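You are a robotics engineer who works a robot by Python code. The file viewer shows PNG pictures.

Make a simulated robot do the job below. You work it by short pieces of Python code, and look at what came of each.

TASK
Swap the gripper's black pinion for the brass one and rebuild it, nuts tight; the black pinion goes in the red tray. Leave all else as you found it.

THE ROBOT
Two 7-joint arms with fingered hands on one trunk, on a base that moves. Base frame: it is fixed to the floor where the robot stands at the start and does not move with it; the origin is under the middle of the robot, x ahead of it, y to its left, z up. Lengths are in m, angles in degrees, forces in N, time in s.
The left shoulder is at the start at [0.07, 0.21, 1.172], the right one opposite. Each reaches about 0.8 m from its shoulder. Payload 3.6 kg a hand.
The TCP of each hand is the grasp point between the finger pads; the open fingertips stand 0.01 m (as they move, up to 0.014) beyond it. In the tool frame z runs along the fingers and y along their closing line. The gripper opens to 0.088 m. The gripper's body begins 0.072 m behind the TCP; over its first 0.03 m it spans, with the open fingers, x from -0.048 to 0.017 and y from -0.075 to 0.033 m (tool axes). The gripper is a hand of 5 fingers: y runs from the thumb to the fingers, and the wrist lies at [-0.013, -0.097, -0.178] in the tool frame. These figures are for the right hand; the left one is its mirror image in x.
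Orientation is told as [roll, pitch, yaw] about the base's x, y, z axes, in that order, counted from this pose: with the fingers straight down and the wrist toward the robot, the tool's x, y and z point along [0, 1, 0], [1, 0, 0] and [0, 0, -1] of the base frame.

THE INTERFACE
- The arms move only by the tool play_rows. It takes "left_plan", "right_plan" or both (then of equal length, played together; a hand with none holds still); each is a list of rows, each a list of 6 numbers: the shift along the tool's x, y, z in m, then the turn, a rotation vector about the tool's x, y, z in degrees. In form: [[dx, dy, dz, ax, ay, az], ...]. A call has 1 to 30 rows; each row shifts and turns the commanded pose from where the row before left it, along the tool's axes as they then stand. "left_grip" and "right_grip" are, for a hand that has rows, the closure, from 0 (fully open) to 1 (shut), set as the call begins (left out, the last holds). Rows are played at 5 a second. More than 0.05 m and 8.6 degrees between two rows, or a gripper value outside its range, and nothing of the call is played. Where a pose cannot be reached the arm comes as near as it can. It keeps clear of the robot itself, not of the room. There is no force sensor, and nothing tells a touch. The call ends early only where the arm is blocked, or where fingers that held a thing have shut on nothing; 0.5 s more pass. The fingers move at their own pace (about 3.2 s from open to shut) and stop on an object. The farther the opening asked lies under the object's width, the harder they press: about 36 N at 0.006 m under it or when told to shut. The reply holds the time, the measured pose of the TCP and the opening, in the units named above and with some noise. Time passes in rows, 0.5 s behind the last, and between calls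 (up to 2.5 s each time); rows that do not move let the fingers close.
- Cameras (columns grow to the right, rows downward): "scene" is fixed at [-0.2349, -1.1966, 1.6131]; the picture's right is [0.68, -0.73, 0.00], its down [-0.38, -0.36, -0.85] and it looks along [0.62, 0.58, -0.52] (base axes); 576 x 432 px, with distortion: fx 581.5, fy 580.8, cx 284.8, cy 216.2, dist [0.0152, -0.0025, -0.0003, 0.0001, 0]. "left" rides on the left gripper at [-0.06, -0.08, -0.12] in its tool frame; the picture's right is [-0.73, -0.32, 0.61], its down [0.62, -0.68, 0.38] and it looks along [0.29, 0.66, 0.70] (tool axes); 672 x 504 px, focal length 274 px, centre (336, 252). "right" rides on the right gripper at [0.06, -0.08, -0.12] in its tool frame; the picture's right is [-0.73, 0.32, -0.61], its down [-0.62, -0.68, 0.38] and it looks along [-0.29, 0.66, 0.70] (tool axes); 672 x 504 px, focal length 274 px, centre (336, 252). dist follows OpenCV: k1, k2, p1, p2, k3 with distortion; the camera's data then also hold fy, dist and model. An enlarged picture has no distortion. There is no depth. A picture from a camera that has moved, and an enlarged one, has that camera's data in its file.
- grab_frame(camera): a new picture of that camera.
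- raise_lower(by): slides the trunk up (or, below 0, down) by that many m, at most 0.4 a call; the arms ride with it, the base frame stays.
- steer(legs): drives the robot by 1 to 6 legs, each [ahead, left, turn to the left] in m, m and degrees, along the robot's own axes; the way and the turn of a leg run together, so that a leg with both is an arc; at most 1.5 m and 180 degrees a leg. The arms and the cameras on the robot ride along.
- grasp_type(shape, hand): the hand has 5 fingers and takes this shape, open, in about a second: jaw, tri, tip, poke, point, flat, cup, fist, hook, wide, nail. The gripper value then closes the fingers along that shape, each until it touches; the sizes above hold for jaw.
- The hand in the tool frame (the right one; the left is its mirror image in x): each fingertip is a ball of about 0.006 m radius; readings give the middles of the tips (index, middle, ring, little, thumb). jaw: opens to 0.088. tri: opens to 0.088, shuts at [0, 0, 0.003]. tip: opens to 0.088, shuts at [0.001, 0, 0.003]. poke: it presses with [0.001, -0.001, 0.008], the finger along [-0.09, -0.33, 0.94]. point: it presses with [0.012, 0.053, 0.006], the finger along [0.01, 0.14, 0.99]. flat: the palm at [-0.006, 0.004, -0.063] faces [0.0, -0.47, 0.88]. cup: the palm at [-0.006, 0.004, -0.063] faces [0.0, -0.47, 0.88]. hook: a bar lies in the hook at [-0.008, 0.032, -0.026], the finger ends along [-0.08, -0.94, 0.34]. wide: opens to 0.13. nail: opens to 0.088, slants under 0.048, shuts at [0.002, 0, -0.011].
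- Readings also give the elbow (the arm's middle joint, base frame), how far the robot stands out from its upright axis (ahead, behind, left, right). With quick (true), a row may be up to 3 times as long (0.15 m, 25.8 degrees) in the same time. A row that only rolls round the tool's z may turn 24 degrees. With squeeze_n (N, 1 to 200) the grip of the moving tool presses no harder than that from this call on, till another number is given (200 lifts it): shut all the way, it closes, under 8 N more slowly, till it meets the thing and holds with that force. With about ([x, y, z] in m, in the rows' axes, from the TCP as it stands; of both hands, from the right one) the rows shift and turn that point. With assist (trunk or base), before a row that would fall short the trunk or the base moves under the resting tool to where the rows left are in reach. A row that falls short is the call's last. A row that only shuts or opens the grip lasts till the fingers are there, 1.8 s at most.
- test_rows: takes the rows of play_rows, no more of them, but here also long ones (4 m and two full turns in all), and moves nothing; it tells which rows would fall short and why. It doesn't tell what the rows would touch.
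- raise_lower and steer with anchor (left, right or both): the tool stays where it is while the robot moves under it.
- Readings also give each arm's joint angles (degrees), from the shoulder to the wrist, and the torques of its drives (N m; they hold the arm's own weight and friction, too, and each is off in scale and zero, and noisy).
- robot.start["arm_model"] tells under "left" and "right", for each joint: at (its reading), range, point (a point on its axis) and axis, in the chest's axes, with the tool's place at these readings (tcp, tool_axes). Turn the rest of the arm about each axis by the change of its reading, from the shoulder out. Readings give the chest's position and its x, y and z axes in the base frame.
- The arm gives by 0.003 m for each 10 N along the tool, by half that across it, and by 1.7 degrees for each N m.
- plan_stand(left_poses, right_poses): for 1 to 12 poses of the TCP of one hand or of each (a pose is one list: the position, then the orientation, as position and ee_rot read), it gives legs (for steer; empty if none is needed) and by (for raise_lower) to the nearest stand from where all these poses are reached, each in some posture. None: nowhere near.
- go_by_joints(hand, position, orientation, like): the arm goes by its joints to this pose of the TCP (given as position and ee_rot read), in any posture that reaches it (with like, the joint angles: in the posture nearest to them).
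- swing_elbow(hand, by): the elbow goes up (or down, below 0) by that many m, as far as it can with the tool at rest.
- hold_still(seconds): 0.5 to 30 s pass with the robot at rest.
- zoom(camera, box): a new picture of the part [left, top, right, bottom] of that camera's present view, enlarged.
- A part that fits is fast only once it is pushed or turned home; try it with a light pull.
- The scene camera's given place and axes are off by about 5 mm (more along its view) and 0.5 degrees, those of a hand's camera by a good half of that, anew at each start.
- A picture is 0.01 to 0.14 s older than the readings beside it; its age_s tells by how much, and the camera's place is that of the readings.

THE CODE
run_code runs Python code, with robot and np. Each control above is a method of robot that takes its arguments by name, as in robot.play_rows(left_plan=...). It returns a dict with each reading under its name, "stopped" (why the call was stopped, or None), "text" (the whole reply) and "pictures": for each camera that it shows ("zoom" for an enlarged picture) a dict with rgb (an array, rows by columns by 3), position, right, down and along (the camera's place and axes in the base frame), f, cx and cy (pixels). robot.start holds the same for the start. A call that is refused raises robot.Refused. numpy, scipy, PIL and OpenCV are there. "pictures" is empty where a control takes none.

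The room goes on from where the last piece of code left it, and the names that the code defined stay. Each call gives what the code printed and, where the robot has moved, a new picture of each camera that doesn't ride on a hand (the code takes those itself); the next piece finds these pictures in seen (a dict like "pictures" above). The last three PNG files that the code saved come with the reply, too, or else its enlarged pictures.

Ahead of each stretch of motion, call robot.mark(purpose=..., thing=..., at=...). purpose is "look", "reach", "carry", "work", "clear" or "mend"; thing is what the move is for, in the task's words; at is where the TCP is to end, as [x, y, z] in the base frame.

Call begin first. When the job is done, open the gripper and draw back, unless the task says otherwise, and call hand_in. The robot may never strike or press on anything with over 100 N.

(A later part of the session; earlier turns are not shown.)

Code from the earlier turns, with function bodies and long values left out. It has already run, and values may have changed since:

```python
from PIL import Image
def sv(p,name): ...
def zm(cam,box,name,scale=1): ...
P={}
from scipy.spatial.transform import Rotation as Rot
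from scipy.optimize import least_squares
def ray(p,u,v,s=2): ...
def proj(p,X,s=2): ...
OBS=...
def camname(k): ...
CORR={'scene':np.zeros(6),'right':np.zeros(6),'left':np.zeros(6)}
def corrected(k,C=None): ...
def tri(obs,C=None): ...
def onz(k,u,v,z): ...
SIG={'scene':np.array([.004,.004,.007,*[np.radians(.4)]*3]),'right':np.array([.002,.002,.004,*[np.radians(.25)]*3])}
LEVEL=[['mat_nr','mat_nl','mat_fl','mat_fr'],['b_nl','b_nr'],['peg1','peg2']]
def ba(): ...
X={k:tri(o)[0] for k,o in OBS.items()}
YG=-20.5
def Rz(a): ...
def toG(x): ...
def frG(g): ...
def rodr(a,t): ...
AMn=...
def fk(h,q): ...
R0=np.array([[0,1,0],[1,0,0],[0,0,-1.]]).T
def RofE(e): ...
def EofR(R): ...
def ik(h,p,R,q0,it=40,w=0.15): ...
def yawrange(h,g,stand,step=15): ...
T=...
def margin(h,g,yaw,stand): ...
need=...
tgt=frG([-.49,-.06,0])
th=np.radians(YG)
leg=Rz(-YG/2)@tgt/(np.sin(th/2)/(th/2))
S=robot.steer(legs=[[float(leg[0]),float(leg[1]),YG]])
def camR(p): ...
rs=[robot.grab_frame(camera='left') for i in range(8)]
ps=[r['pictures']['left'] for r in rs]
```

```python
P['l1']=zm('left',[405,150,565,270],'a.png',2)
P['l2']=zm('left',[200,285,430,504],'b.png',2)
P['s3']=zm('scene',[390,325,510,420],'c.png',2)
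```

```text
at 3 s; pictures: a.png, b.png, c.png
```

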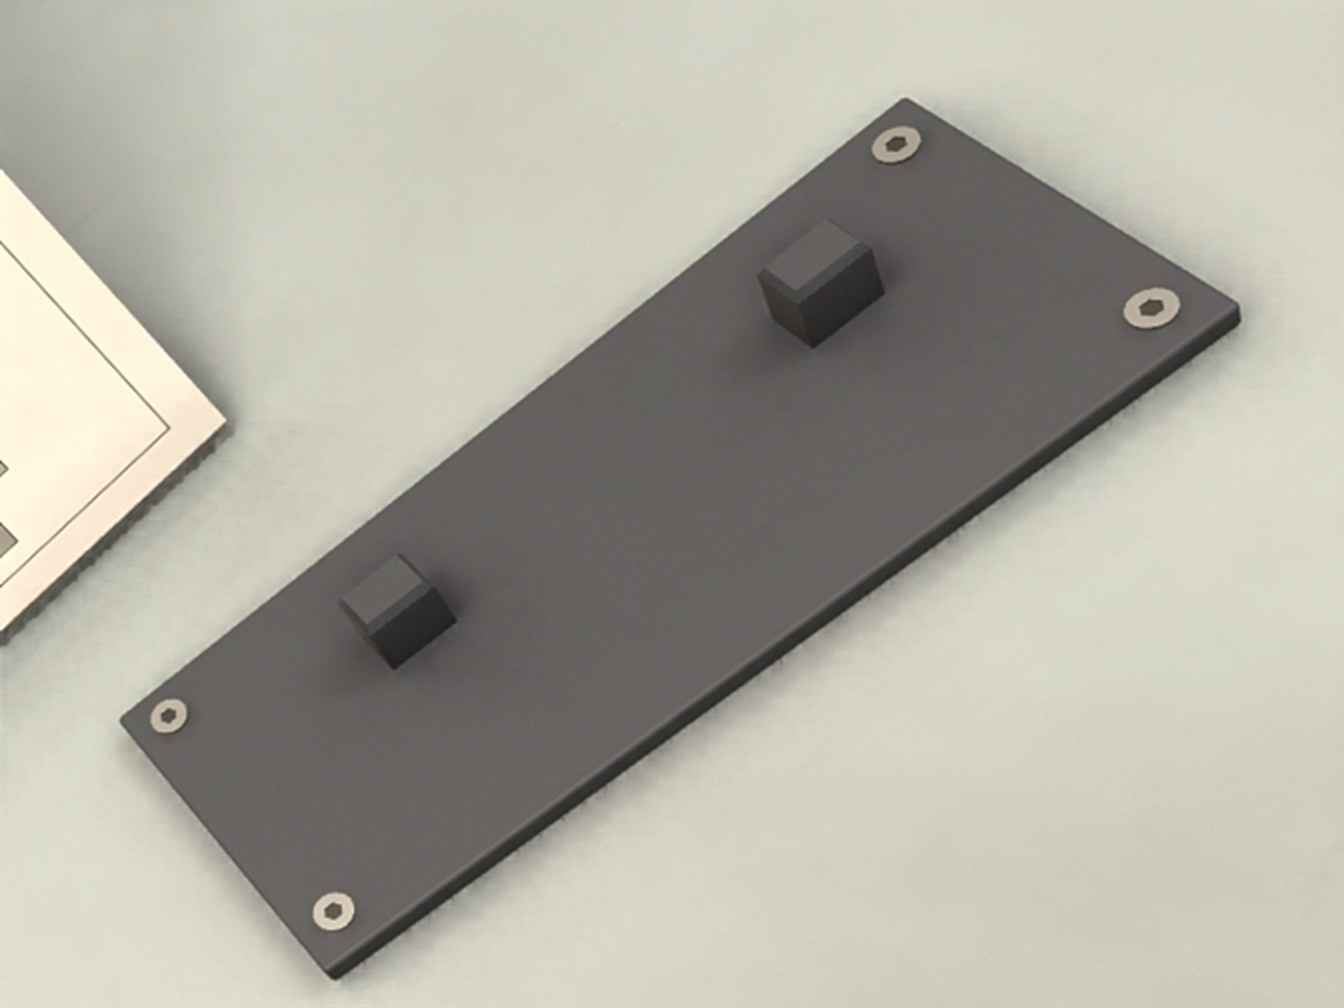

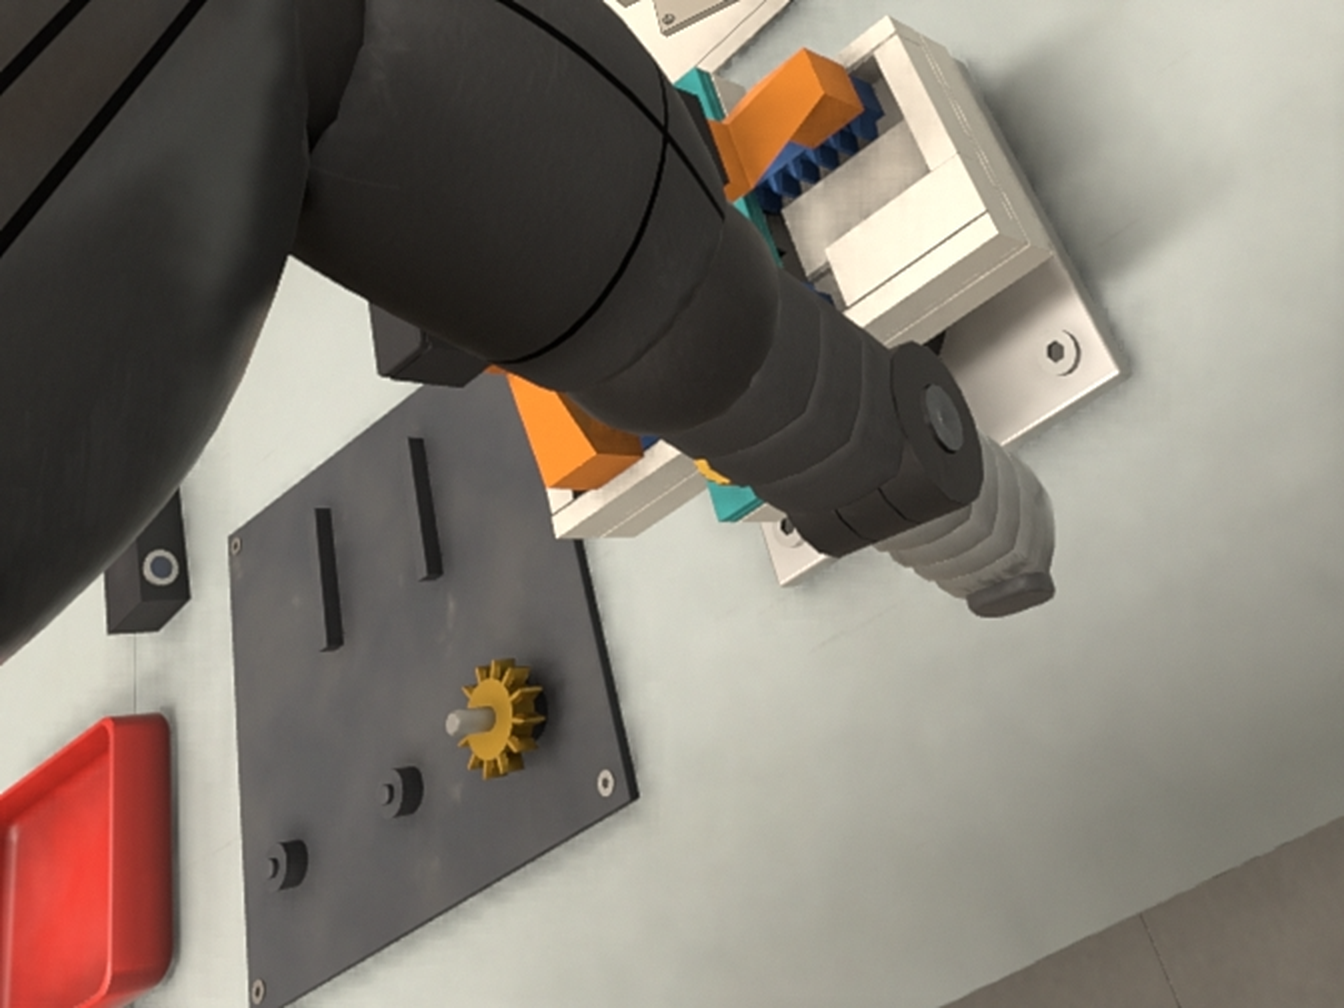

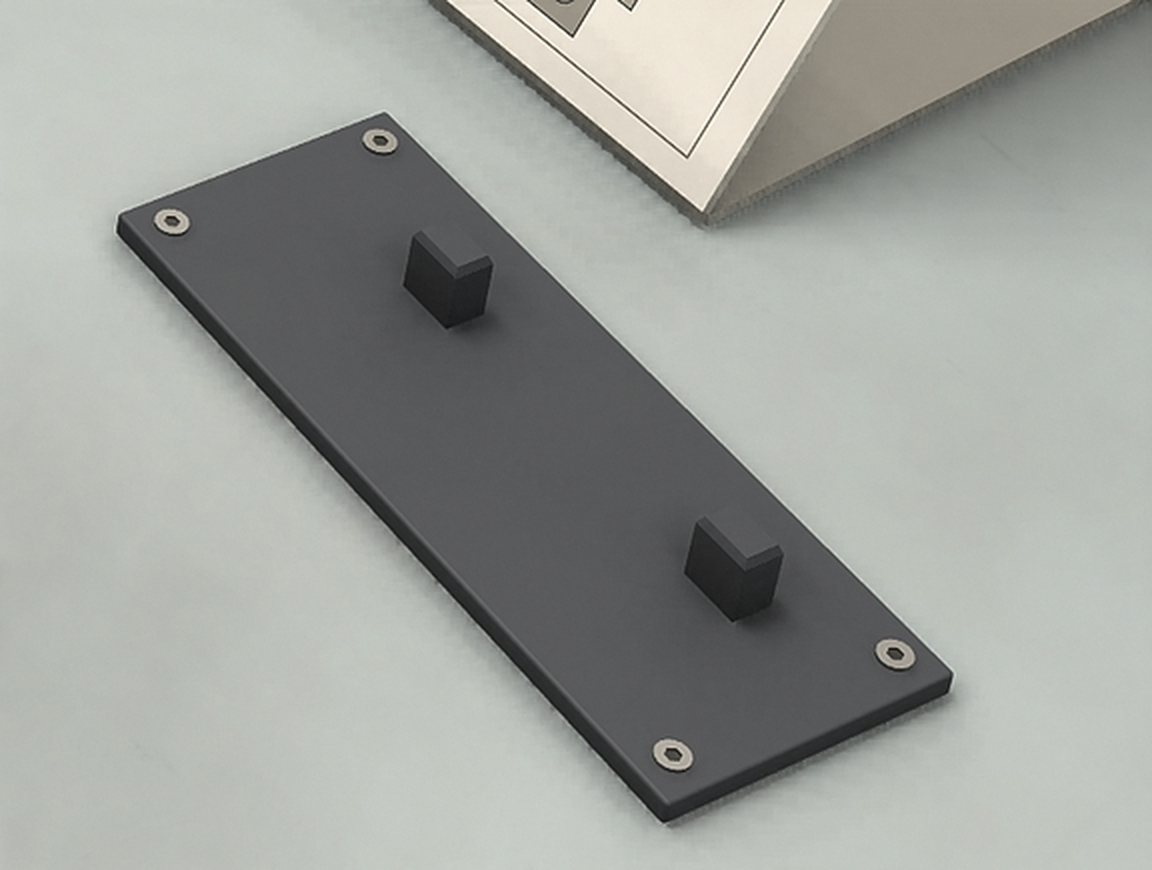

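```python
def add(k,**kw):
    for n,(u,v) in kw.items():
        OBS[n]=[o for o in OBS.get(n,[]) if o[0]!=k]+[(k,u,v)]
add('l1',fp_fl=(168.5,715.5),fp_nl=(333.5,911),fp_fr=(896,144.5),fp_nr=(1151.5,308),t1_b=(394,668),t2_b=(813,347),t1_c=(456,619),t2_c=(884,293))
add('s3',fp_fl=(379.5,141.5),fp_nl=(171.5,221.5),fp_fr=(895.5,654),fp_nr=(672.5,754.5),t1_b=(403,284),t2_b=(684,571),t1_c=(448,328),t2_c=(735,621))
add('l2',mat_nr=(605,782),mat_nl=(258,991),mat_fl=(236,546),peg1=(271,866.5),peg2=(386,794),bp_top=(453.5,723),b_nr=(1056,352),h_nr=(999,235),h_fr=(889,17),h_nl=(557,537),fR_b=(826,91),fR_d=(805,48),fL_a=(547,486),fL_b=(596,454))
LEVEL[0]+=['fp_fl','fp_nl','fp_fr','fp_nr']
for k in ['rail1_a','rail1_b','rail2_a','rail2_b']: OBS.pop(k)
PN={}
def pkey(k): return None if k[0]=='s' else (k[0],)+tuple(np.round(P[k]['position'],4))+tuple(np.round(P[k]['along'],4))
def corrected(k,C=None,N=None):
    C=C or CORR; N=PN if N is None else N; p=dict(P[k]); c=C[camname(k)]+N.get(pkey(k),0)
    R=camR(p)
    p['position']=p['position']+R@c[:3]; R=R@Rot.from_rotvec(c[3:]).as_matrix()
    p['right'],p['down'],p['along']=R.T; return p
def tri(obs,cams=None):
    A=np.zeros((3,3));b=np.zeros(3);rs=[]
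    for k,u,v in obs:
        o,d=ray(cams[k] if cams else corrected(k),u,v); M=np.eye(3)-np.outer(d,d);A+=M;b+=M@o;rs.append((o,M))
    X=np.linalg.solve(A,b)
    return X,np.array([M@(X-o) for o,M in rs])
SN=np.array([.0002]*3+[np.radians(.06)]*3)
def ba(verbose=True):
    global X
    ks=sorted({o[0] for ob in OBS.values() for o in ob}); pk=sorted({pkey(k) for k in ks}-{None})
    names=list(CORR)
    def unpack(x): return {n:x[6*i:6*i+6]*SIG[n] for i,n in enumerate(names)},{n:x[18+6*i:24+6*i]*SN for i,n in enumerate(pk)}
    def f(x):
        C,N=unpack(x); cams={k:corrected(k,C,N) for k in ks}
        T={k:tri(o,cams) for k,o in OBS.items() if len(o)>1}
        res=[t[1].ravel()/0.0002 for t in T.values()]
        for g in LEVEL:
            z=np.array([T[k][0][2] for k in g]); res.append((z-z.mean())/0.0003)
        return np.concatenate(res+[x])
    x0=np.concatenate([CORR[n]/SIG[n] for n in names]+[PN.get(n,np.zeros(6))/SN for n in pk])
    s=least_squares(f,x0,loss='soft_l1',f_scale=2,ftol=1e-5)
    C,N=unpack(s.x); CORR.update(C); PN.update(N)
    X={k:tri(o)[0] for k,o in OBS.items() if len(o)>1}
    sd=np.sqrt(np.diag(np.linalg.inv(s.jac.T@s.jac)))
    for i,n in enumerate(names): print(n,CORR[n][:3]*1000,np.degrees(CORR[n][3:]),'sd',np.round(sd[6*i:6*i+3]*SIG[n][:3]*1000,2))
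    print('pose noise rms',np.sqrt((s.x[18:]**2).mean()))
    if verbose:
        for k in X: print(k,np.round(toG(X[k])*1000,1),np.round(np.linalg.norm(tri(OBS[k])[1],axis=1)*1000,2))
ba()

def RG(yaw): return Rz(YG+yaw)@R0
def meas(h,s=None):
    s=s or S; return np.array(s[h+'_position']),RofE(s[h+'_ee_rot'])
CMD={h:meas(h) for h in ('left','right')}
def show(h):
    p,R=meas(h); pc,Rc=CMD[h]
    print(h,'G',np.round(toG(p)*1000,1),np.round(EofR(Rz(-YG)@R),1),'err',np.round((p-pc)@Rz(YG)*1000,1),np.round(np.degrees(Rot.from_matrix(R@Rc.T).as_rotvec())@Rz(YG),1),'w',S[h+'_width'],'q',S[h+'_joint angles'],'t',S['clock'],S['stopped'])
def rows_of(h,poses,start=None):
    p,R=start or CMD[h]; out=[]
    for p2,R2 in poses:
        out.append([float(a) for a in np.r_[R.T@(p2-p),np.degrees(Rot.from_matrix(R.T@R2).as_rotvec())]]); p,R=p2,R2
    return out
from scipy.interpolate import BSpline
def path(h,gs,R1=None,n=None,vmax=0.035,wmax=8.0,start=None,rspan=(0,1)):
    # smooth B-spline through control points gs (assembly frame), eased in and out
    p0,Ra=start or CMD[h]; R1=Ra if R1 is None else R1
    c=np.array([p0]+[frG(g) for g in gs]); k=min(2,len(c)-1)
    t=np.r_[[0]*k,np.linspace(0,1,len(c)-k+1),[1]*k]; pts=BSpline(t,c,k)(np.linspace(0,1,400))
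    L=np.r_[0,np.cumsum(np.linalg.norm(np.diff(pts,axis=0),axis=1))]
    rv=Rot.from_matrix(R1@Ra.T).as_rotvec()
    def prof(n):
        w=np.minimum(1,np.minimum(np.arange(n)+1,n-np.arange(n))/2.5); return np.cumsum(w)/w.sum()
    if n is None:
        n=1
        while True:
            m=np.diff(np.r_[0,prof(n)]).max()
            if m*L[-1]<=vmax and m*np.degrees(np.linalg.norm(rv))/(rspan[1]-rspan[0])<=wmax: break
            n+=1
    return [(np.array([np.interp(s*L[-1],L,pts[:,i]) for i in range(3)]),Rot.from_rotvec(rv*np.clip((s-rspan[0])/(rspan[1]-rspan[0]),0,1)).as_matrix()@Ra) for s in prof(n)]
def play(left=None,right=None,test=False,**kw):
    global S
    a={}; pl={h:list(x) for h,x in (('left',left),('right',right)) if x is not None}
    n=max(len(x) for x in pl.values())
    for h,x in pl.items(): x+= [x[-1]]*(n-len(x)); a[h+'_plan']=rows_of(h,x)
    if test: r=robot.test_rows(**a); print(n,r['text']); return r
    S=robot.play_rows(**a,**kw)
    for h,x in pl.items(): CMD[h]=x[-1]; show(h)
    if S['stopped']: print(S['text'])
    return S
def mark(purpose,thing,g): robot.mark(purpose=purpose,thing=thing,at=[float(round(a,4)) for a in frG(g)])
show('left');show('right')
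pr_=path('right',[[-.2,-.4,1.06],[0,-.06,1.04]],RG(90))
pl_=path('left',[[-.10,.16,1.03]],RG(-45),n=len(pr_)-6)
play(left=pl_,right=pr_,test=True)
```

```text
scene [-1.9971 -2.1693 -0.391 ] [ 0.209  -0.0025 -0.4518] sd [2.1  1.91 2.12]
right [0.0178 0.4325 1.1638] [ 0.1034 -0.2772  0.0122] sd [1.44 1.35 2.4 ]
left [ 0.3641 -0.2075 -0.1853] [-0.0822  0.0887  0.0526] sd [1.45 1.5  2.52]
pose noise rms 0.11629575011067632
mat_nr [-82.3 163.1 825.2] [0.07 0.15 0.13 0.27]
mat_nl [-82.8 356.8 825.5] [0.1  0.1  0.19 0.1 ]
mat_fl [ 81.  357.1 825.5] [0.21 0.04 0.02 0.22]
mat_fr [ 81.4 163.2 825.4] [0.01 0.01]
peg1 [-50.7 329.9 836.4] [0.28 0.08 0.09 0.34]
peg2 [-50.7 259.8 836.4] [0.08 0.09 0.18 0.25]
bp_top [-50.6 191.8 861.2] [0.55 0.03 0.32 0.25]
nutN [-48.8  -0.5 930.6] [0. 0.]
shaft [ -0.7  -0.2 923.1] [0.51 0.51]
cov_nl [-62.4  19.9 916.7] [0.21 0.21]
cov_nr [-61.8 -20.9 915.4] [0.02 0.02]
cov_fr [ 59.1 -22.9 918.5] [0.37 0.37]
b_nl [-46.7  55.6 832.8] [0. 0.]
b_nr [-46.6 -56.1 832.8] [0.08 0.29 0.27]
h_nl [-38.2  83.3 909.7] [0.15 0.11 0.15]
h_nr [-37.8 -85.5 908.9] [0.56 0.33 0.66]
h_fr [ 37.7 -83.4 904.9] [1.14 1.14 0.23]
fL_a [-33.1  63.9 930.1] [0.33 0.35 0.33]
fL_b [-33.1  44.  929.9] [0.3  0.15 0.24]
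fL_c [-32.8  43.8 909.9] [0.04 0.04]
fR_b [ 15.1 -65.5 929.4] [0.29 0.24 0.46]
fR_c [ 15.7 -65.3 908.8] [0.16 0.16]
fR_d [ 31.2 -65.  929.4] [0.43 0.78 0.36]
padL_a [-14.3  49.  969.7] [0.14 0.14]
padL_b [-13.7  33.8 969. ] [0.11 0.11]
padL_c [ 12.3  33.4 969.6] [0.51 0.51]
padR_a [-14.3 -35.1 969.7] [0.08 0.08]
padR_b [-14.  -51.2 969.6] [0.17 0.17]
fp_fl [  97.1 -192.2  825.3] [0.12 0.12]
fp_nl [  43.1 -192.3  825.4] [0.05 0.05]
fp_fr [  97.4 -346.1  825.3] [0.03 0.03]
fp_nr [  43.3 -346.1  825.5] [0.03 0.03]
t1_b [  75.  -227.7  825.4] [0.08 0.08]
t2_b [  75.3 -312.4  825.2] [0.03 0.03]
t1_c [  75.8 -241.1  824.8] [0. 0.]
t2_c [  75.9 -326.   824.6] [0.19 0.19]
left G [ -84.6 -139.1 1091.6] [ 0.1  0.1 -0.1] err [0. 0. 0.] [0. 0. 0.] w 0.088 q [126.0, 7.7, -101.2, 114.9, 84.3, -80.1, 107.9] t 3.4 None
right G [-276.3 -708.6 1031.6] [-0.   0.2 -0.1] err [0. 0. 0.] [0. 0. 0.] w 0.0877 q [81.7, 130.2, -81.9, 94.5, 118.6, -61.8, -40.9] t 3.4 None
22 every row is in reach
left fingertips at the last pose, as now bent (base frame): [[0.521, -0.477, 1.028], [0.534, -0.472, 1.027], [0.547, -0.466, 1.03], [0.558, -0.459, 1.046], [0.485, -0.385, 1.029]]
right fingertips at the last pose, as now bent (base frame): [[0.536, -0.626, 1.039], [0.549, -0.63, 1.038], [0.562, -0.635, 1.041], [0.573, -0.641, 1.057], [0.506, -0.72, 1.04]]
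at 3 s; pictures: scene
```

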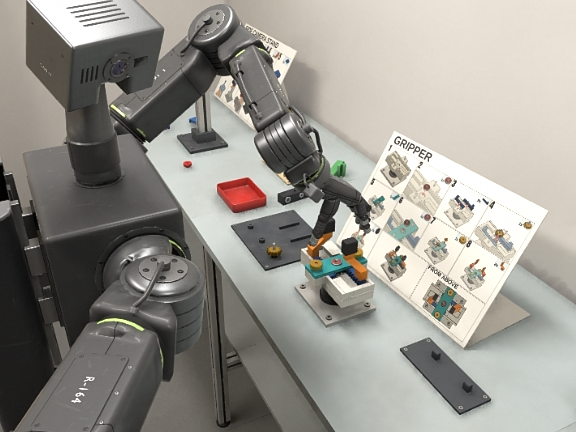

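```python
mark('reach',"gripper's right finger",[-.0008,-.043,.982])
S=robot.grasp_type(shape='tri',hand='right'); print(S['right_fingertips'])
pr_=path('right',[[-.2,-.4,1.06],[-.0008,-.06,1.06],[-.0008,-.043,1.025]],RG(90),rspan=(0,.9))
pl_=path('left',[[-.11,0.05,1.08],[-.10,.16,1.03]],RG(-45),n=14)
play(left=pl_,right=pr_,right_grip=0.55)
print(S['right_fingertips'],S['right_elbow'],S['left_elbow'],S['chest position'])
def gf(cam,name,s=2):
    p=robot.grab_frame(camera=cam)['pictures'][cam]; im=Image.fromarray(p['rgb']); im.resize((im.width*s,im.height*s),Image.LANCZOS).save(name); return p
P['r2']=gf('right','a.png');P['l3']=gf('left','b.png')
```

```text
[[0.0069, 0.0495, 0.0024], [-0.0068, 0.0506, 0.0028], [-0.0219, -0.0057, -0.0423], [-0.0312, -0.0065, -0.0459], [0.0011, -0.0502, 0.0015]]
left G [-100.2  158.6 1028.6] [  0.2  -0.2 -44.9] err [-0.2 -1.4 -1.4] [ 0.  -0.3  0.1] w 0.088 q [124.8, 84.4, -117.0, 137.1, 92.1, -56.2, 9.0] t 10.3 None
right G [  -0.1  -44.4 1027.1] [-0.1 -0.2 89.9] err [ 0.7 -1.4  2.1] [ 0.2 -0.1 -0.1] w 0.038 q [86.0, 27.4, -78.0, 94.3, 102.4, -66.4, -25.9] t 10.3 None
[[0.0072, 0.025, 0.004], [-0.0067, 0.0245, 0.0028], [-0.0207, -0.0055, -0.0451], [-0.0311, -0.007, -0.0524], [-0.0001, -0.0256, 0.0034]] [0.2802, -0.9343, 1.1544] [0.361, -0.0711, 1.1879] [0.0667, -0.5068, 1.1695]
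at 10 s; pictures: scene, a.png, b.png
```

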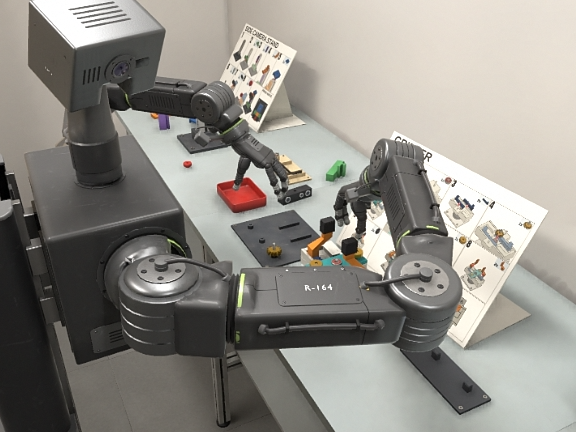

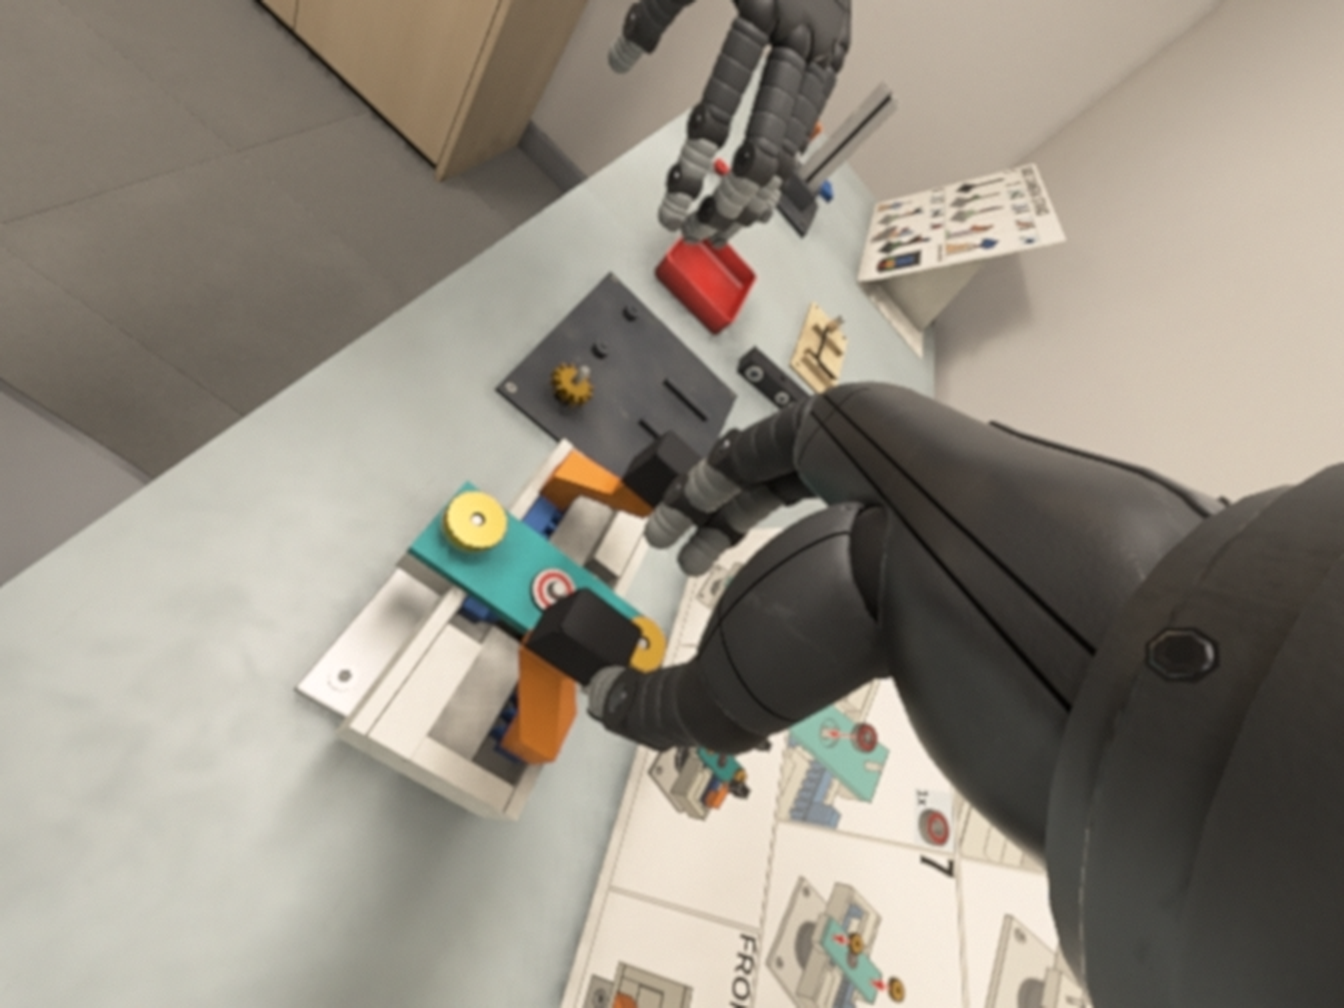

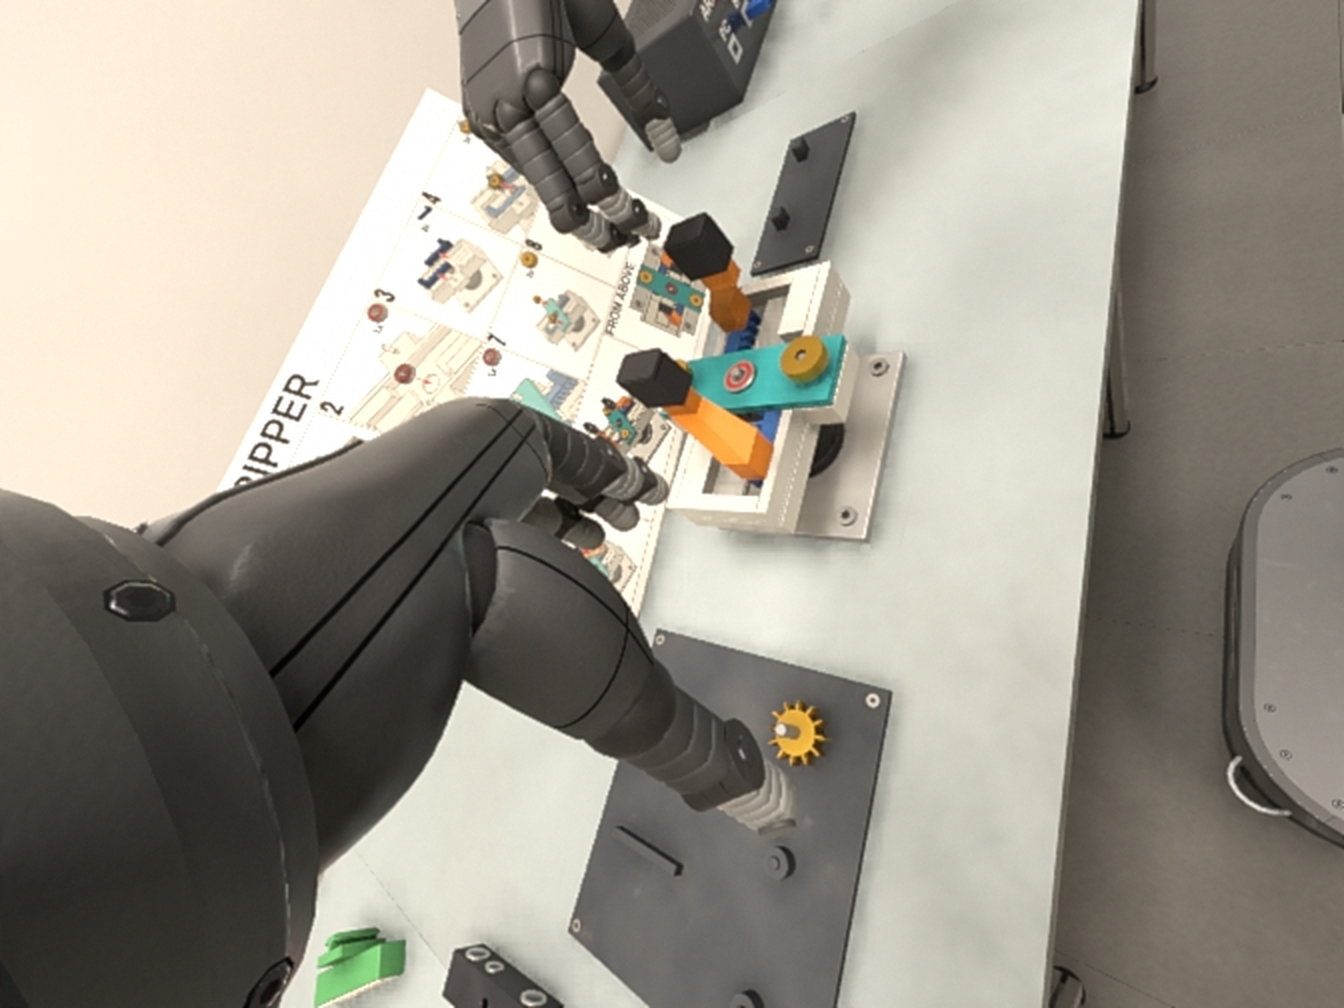

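```python
P['r3']=zm('right',[135,210,375,420],'a.png',2)
P['l4']=zm('left',[295,95,475,285],'b.png',2)
P['l5']=zm('left',[345,50,465,145],'c.png',2)
for h,k in (('right','r3'),('left','l4')):
    p,R=meas(h); print(R.T@(P[k]['position']-p),R.T@camR(P[k]))
for h,k in (('right','r0'),('left','l0')):
    p,R=meas(h,robot.start); print(R.T@(P[k]['position']-p),R.T@camR(P[k]))
print(S['pictures'].keys())
```

```text
[ 0.0601 -0.0804 -0.1208] [[-0.7224 -0.6271 -0.2913]
 [ 0.3261 -0.6804  0.6563]
 [-0.6098  0.3791  0.696 ]]
[-0.0596 -0.079  -0.1222] [[-0.7263  0.6233  0.2899]
 [-0.3235 -0.682   0.6559]
 [ 0.6066  0.3826  0.6969]]
[ 0.0589 -0.0798 -0.1205] [[-0.7261 -0.6229 -0.2911]
 [ 0.3218 -0.682   0.6567]
 [-0.6076  0.3832  0.6957]]
[-0.059  -0.0804 -0.1211] [[-0.726   0.6238  0.2893]
 [-0.3242 -0.6815  0.656 ]
 [ 0.6064  0.3825  0.6971]]
dict_keys([])
at 10 s; pictures: a.png, b.png, c.png
```

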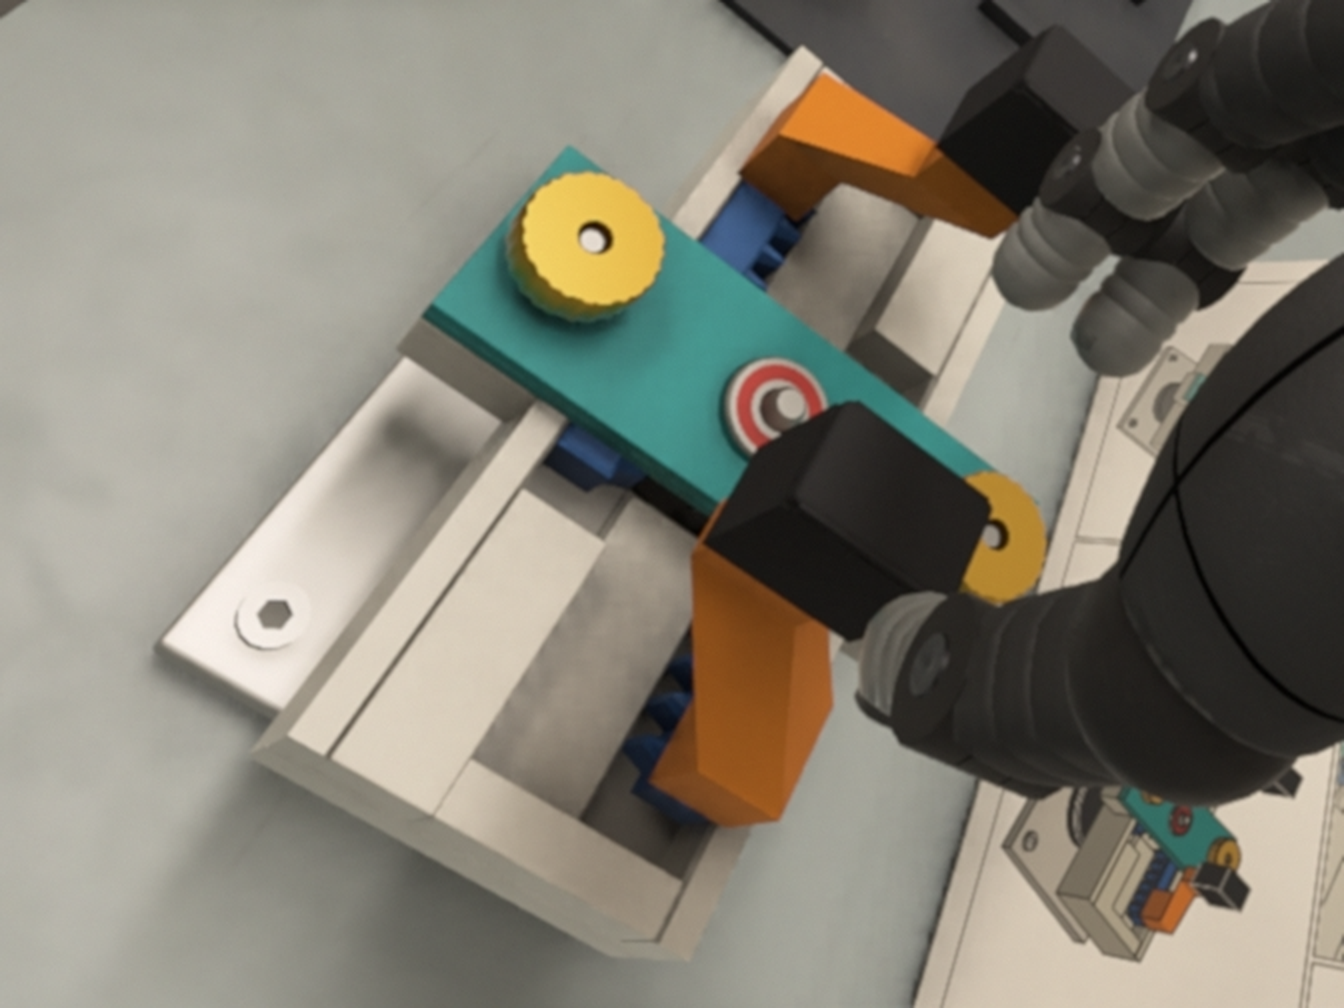

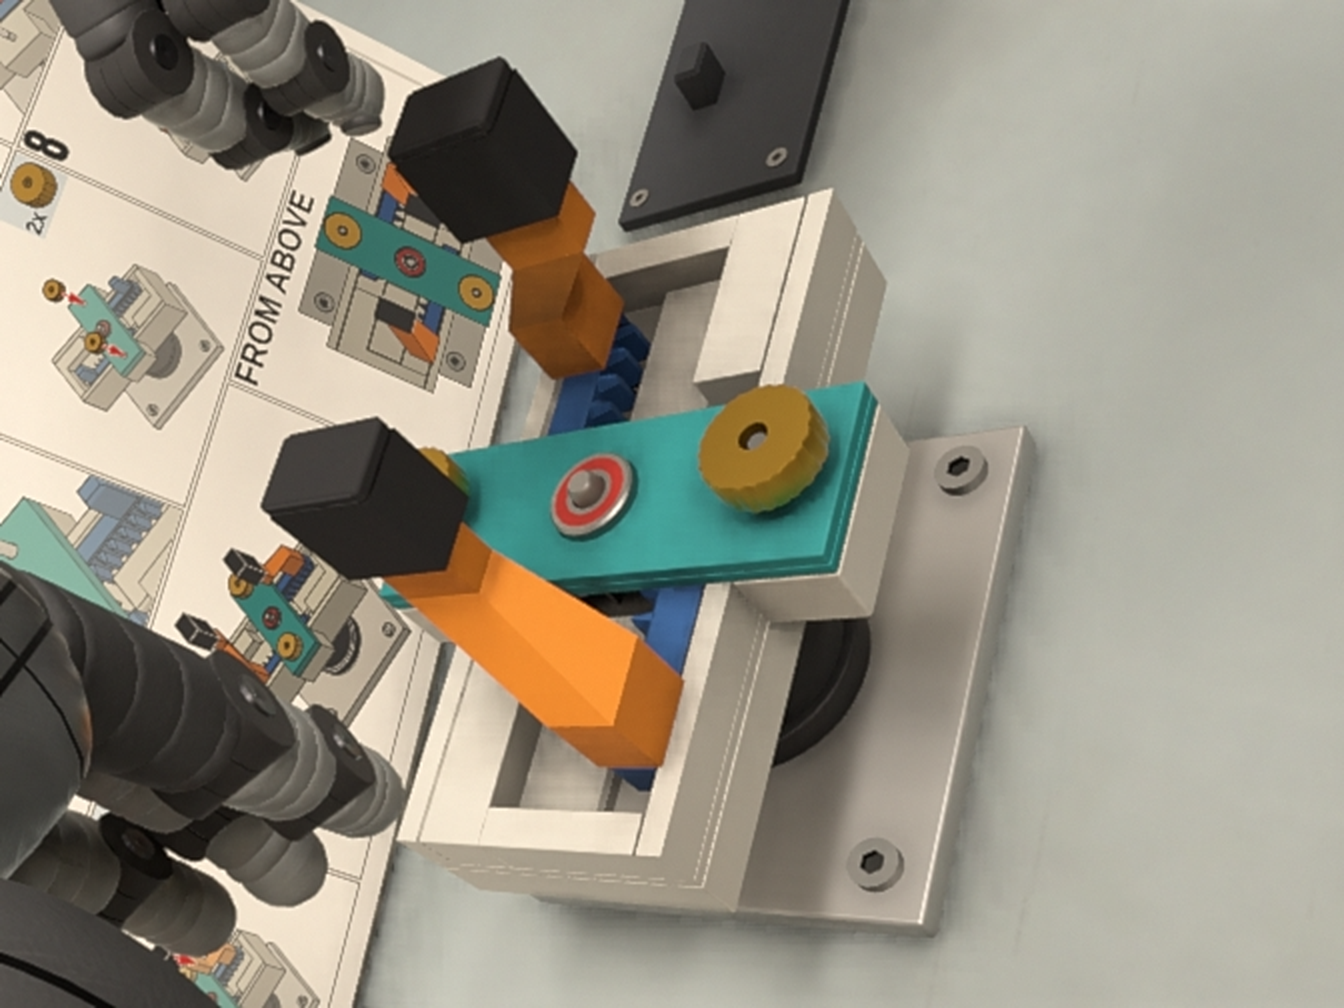

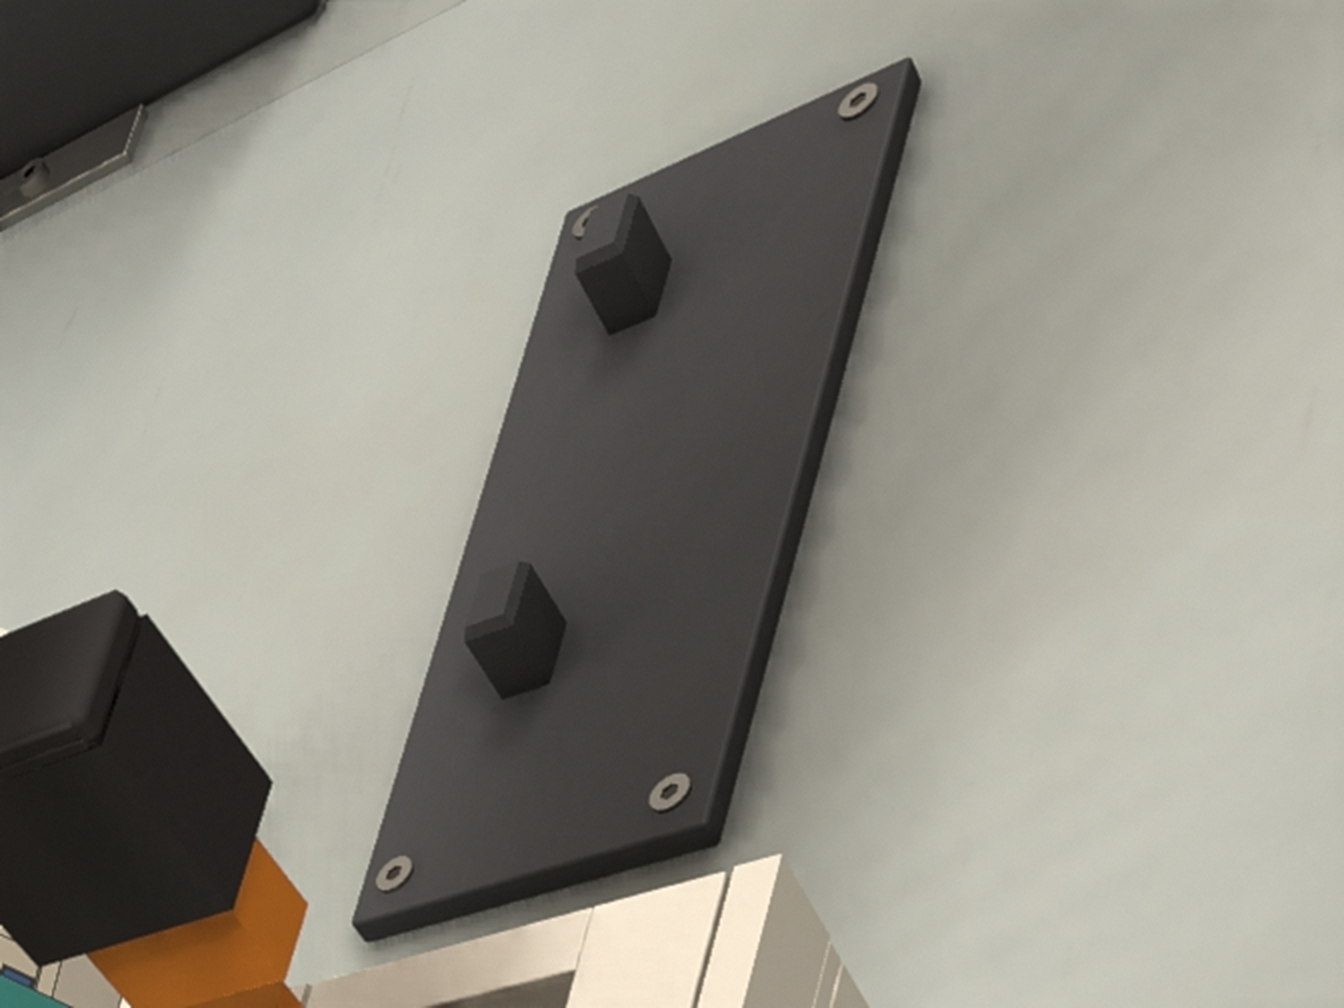

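```python
P['l6']=zm('left',[270,305,470,504],'a.png',2)
P['r4']=zm('right',[240,130,380,235],'b.png',2)
P['l7']=zm('left',[343,325,455,409],'c.png',2)
```

```text
at 10 s; pictures: a.png, b.png, c.png
```

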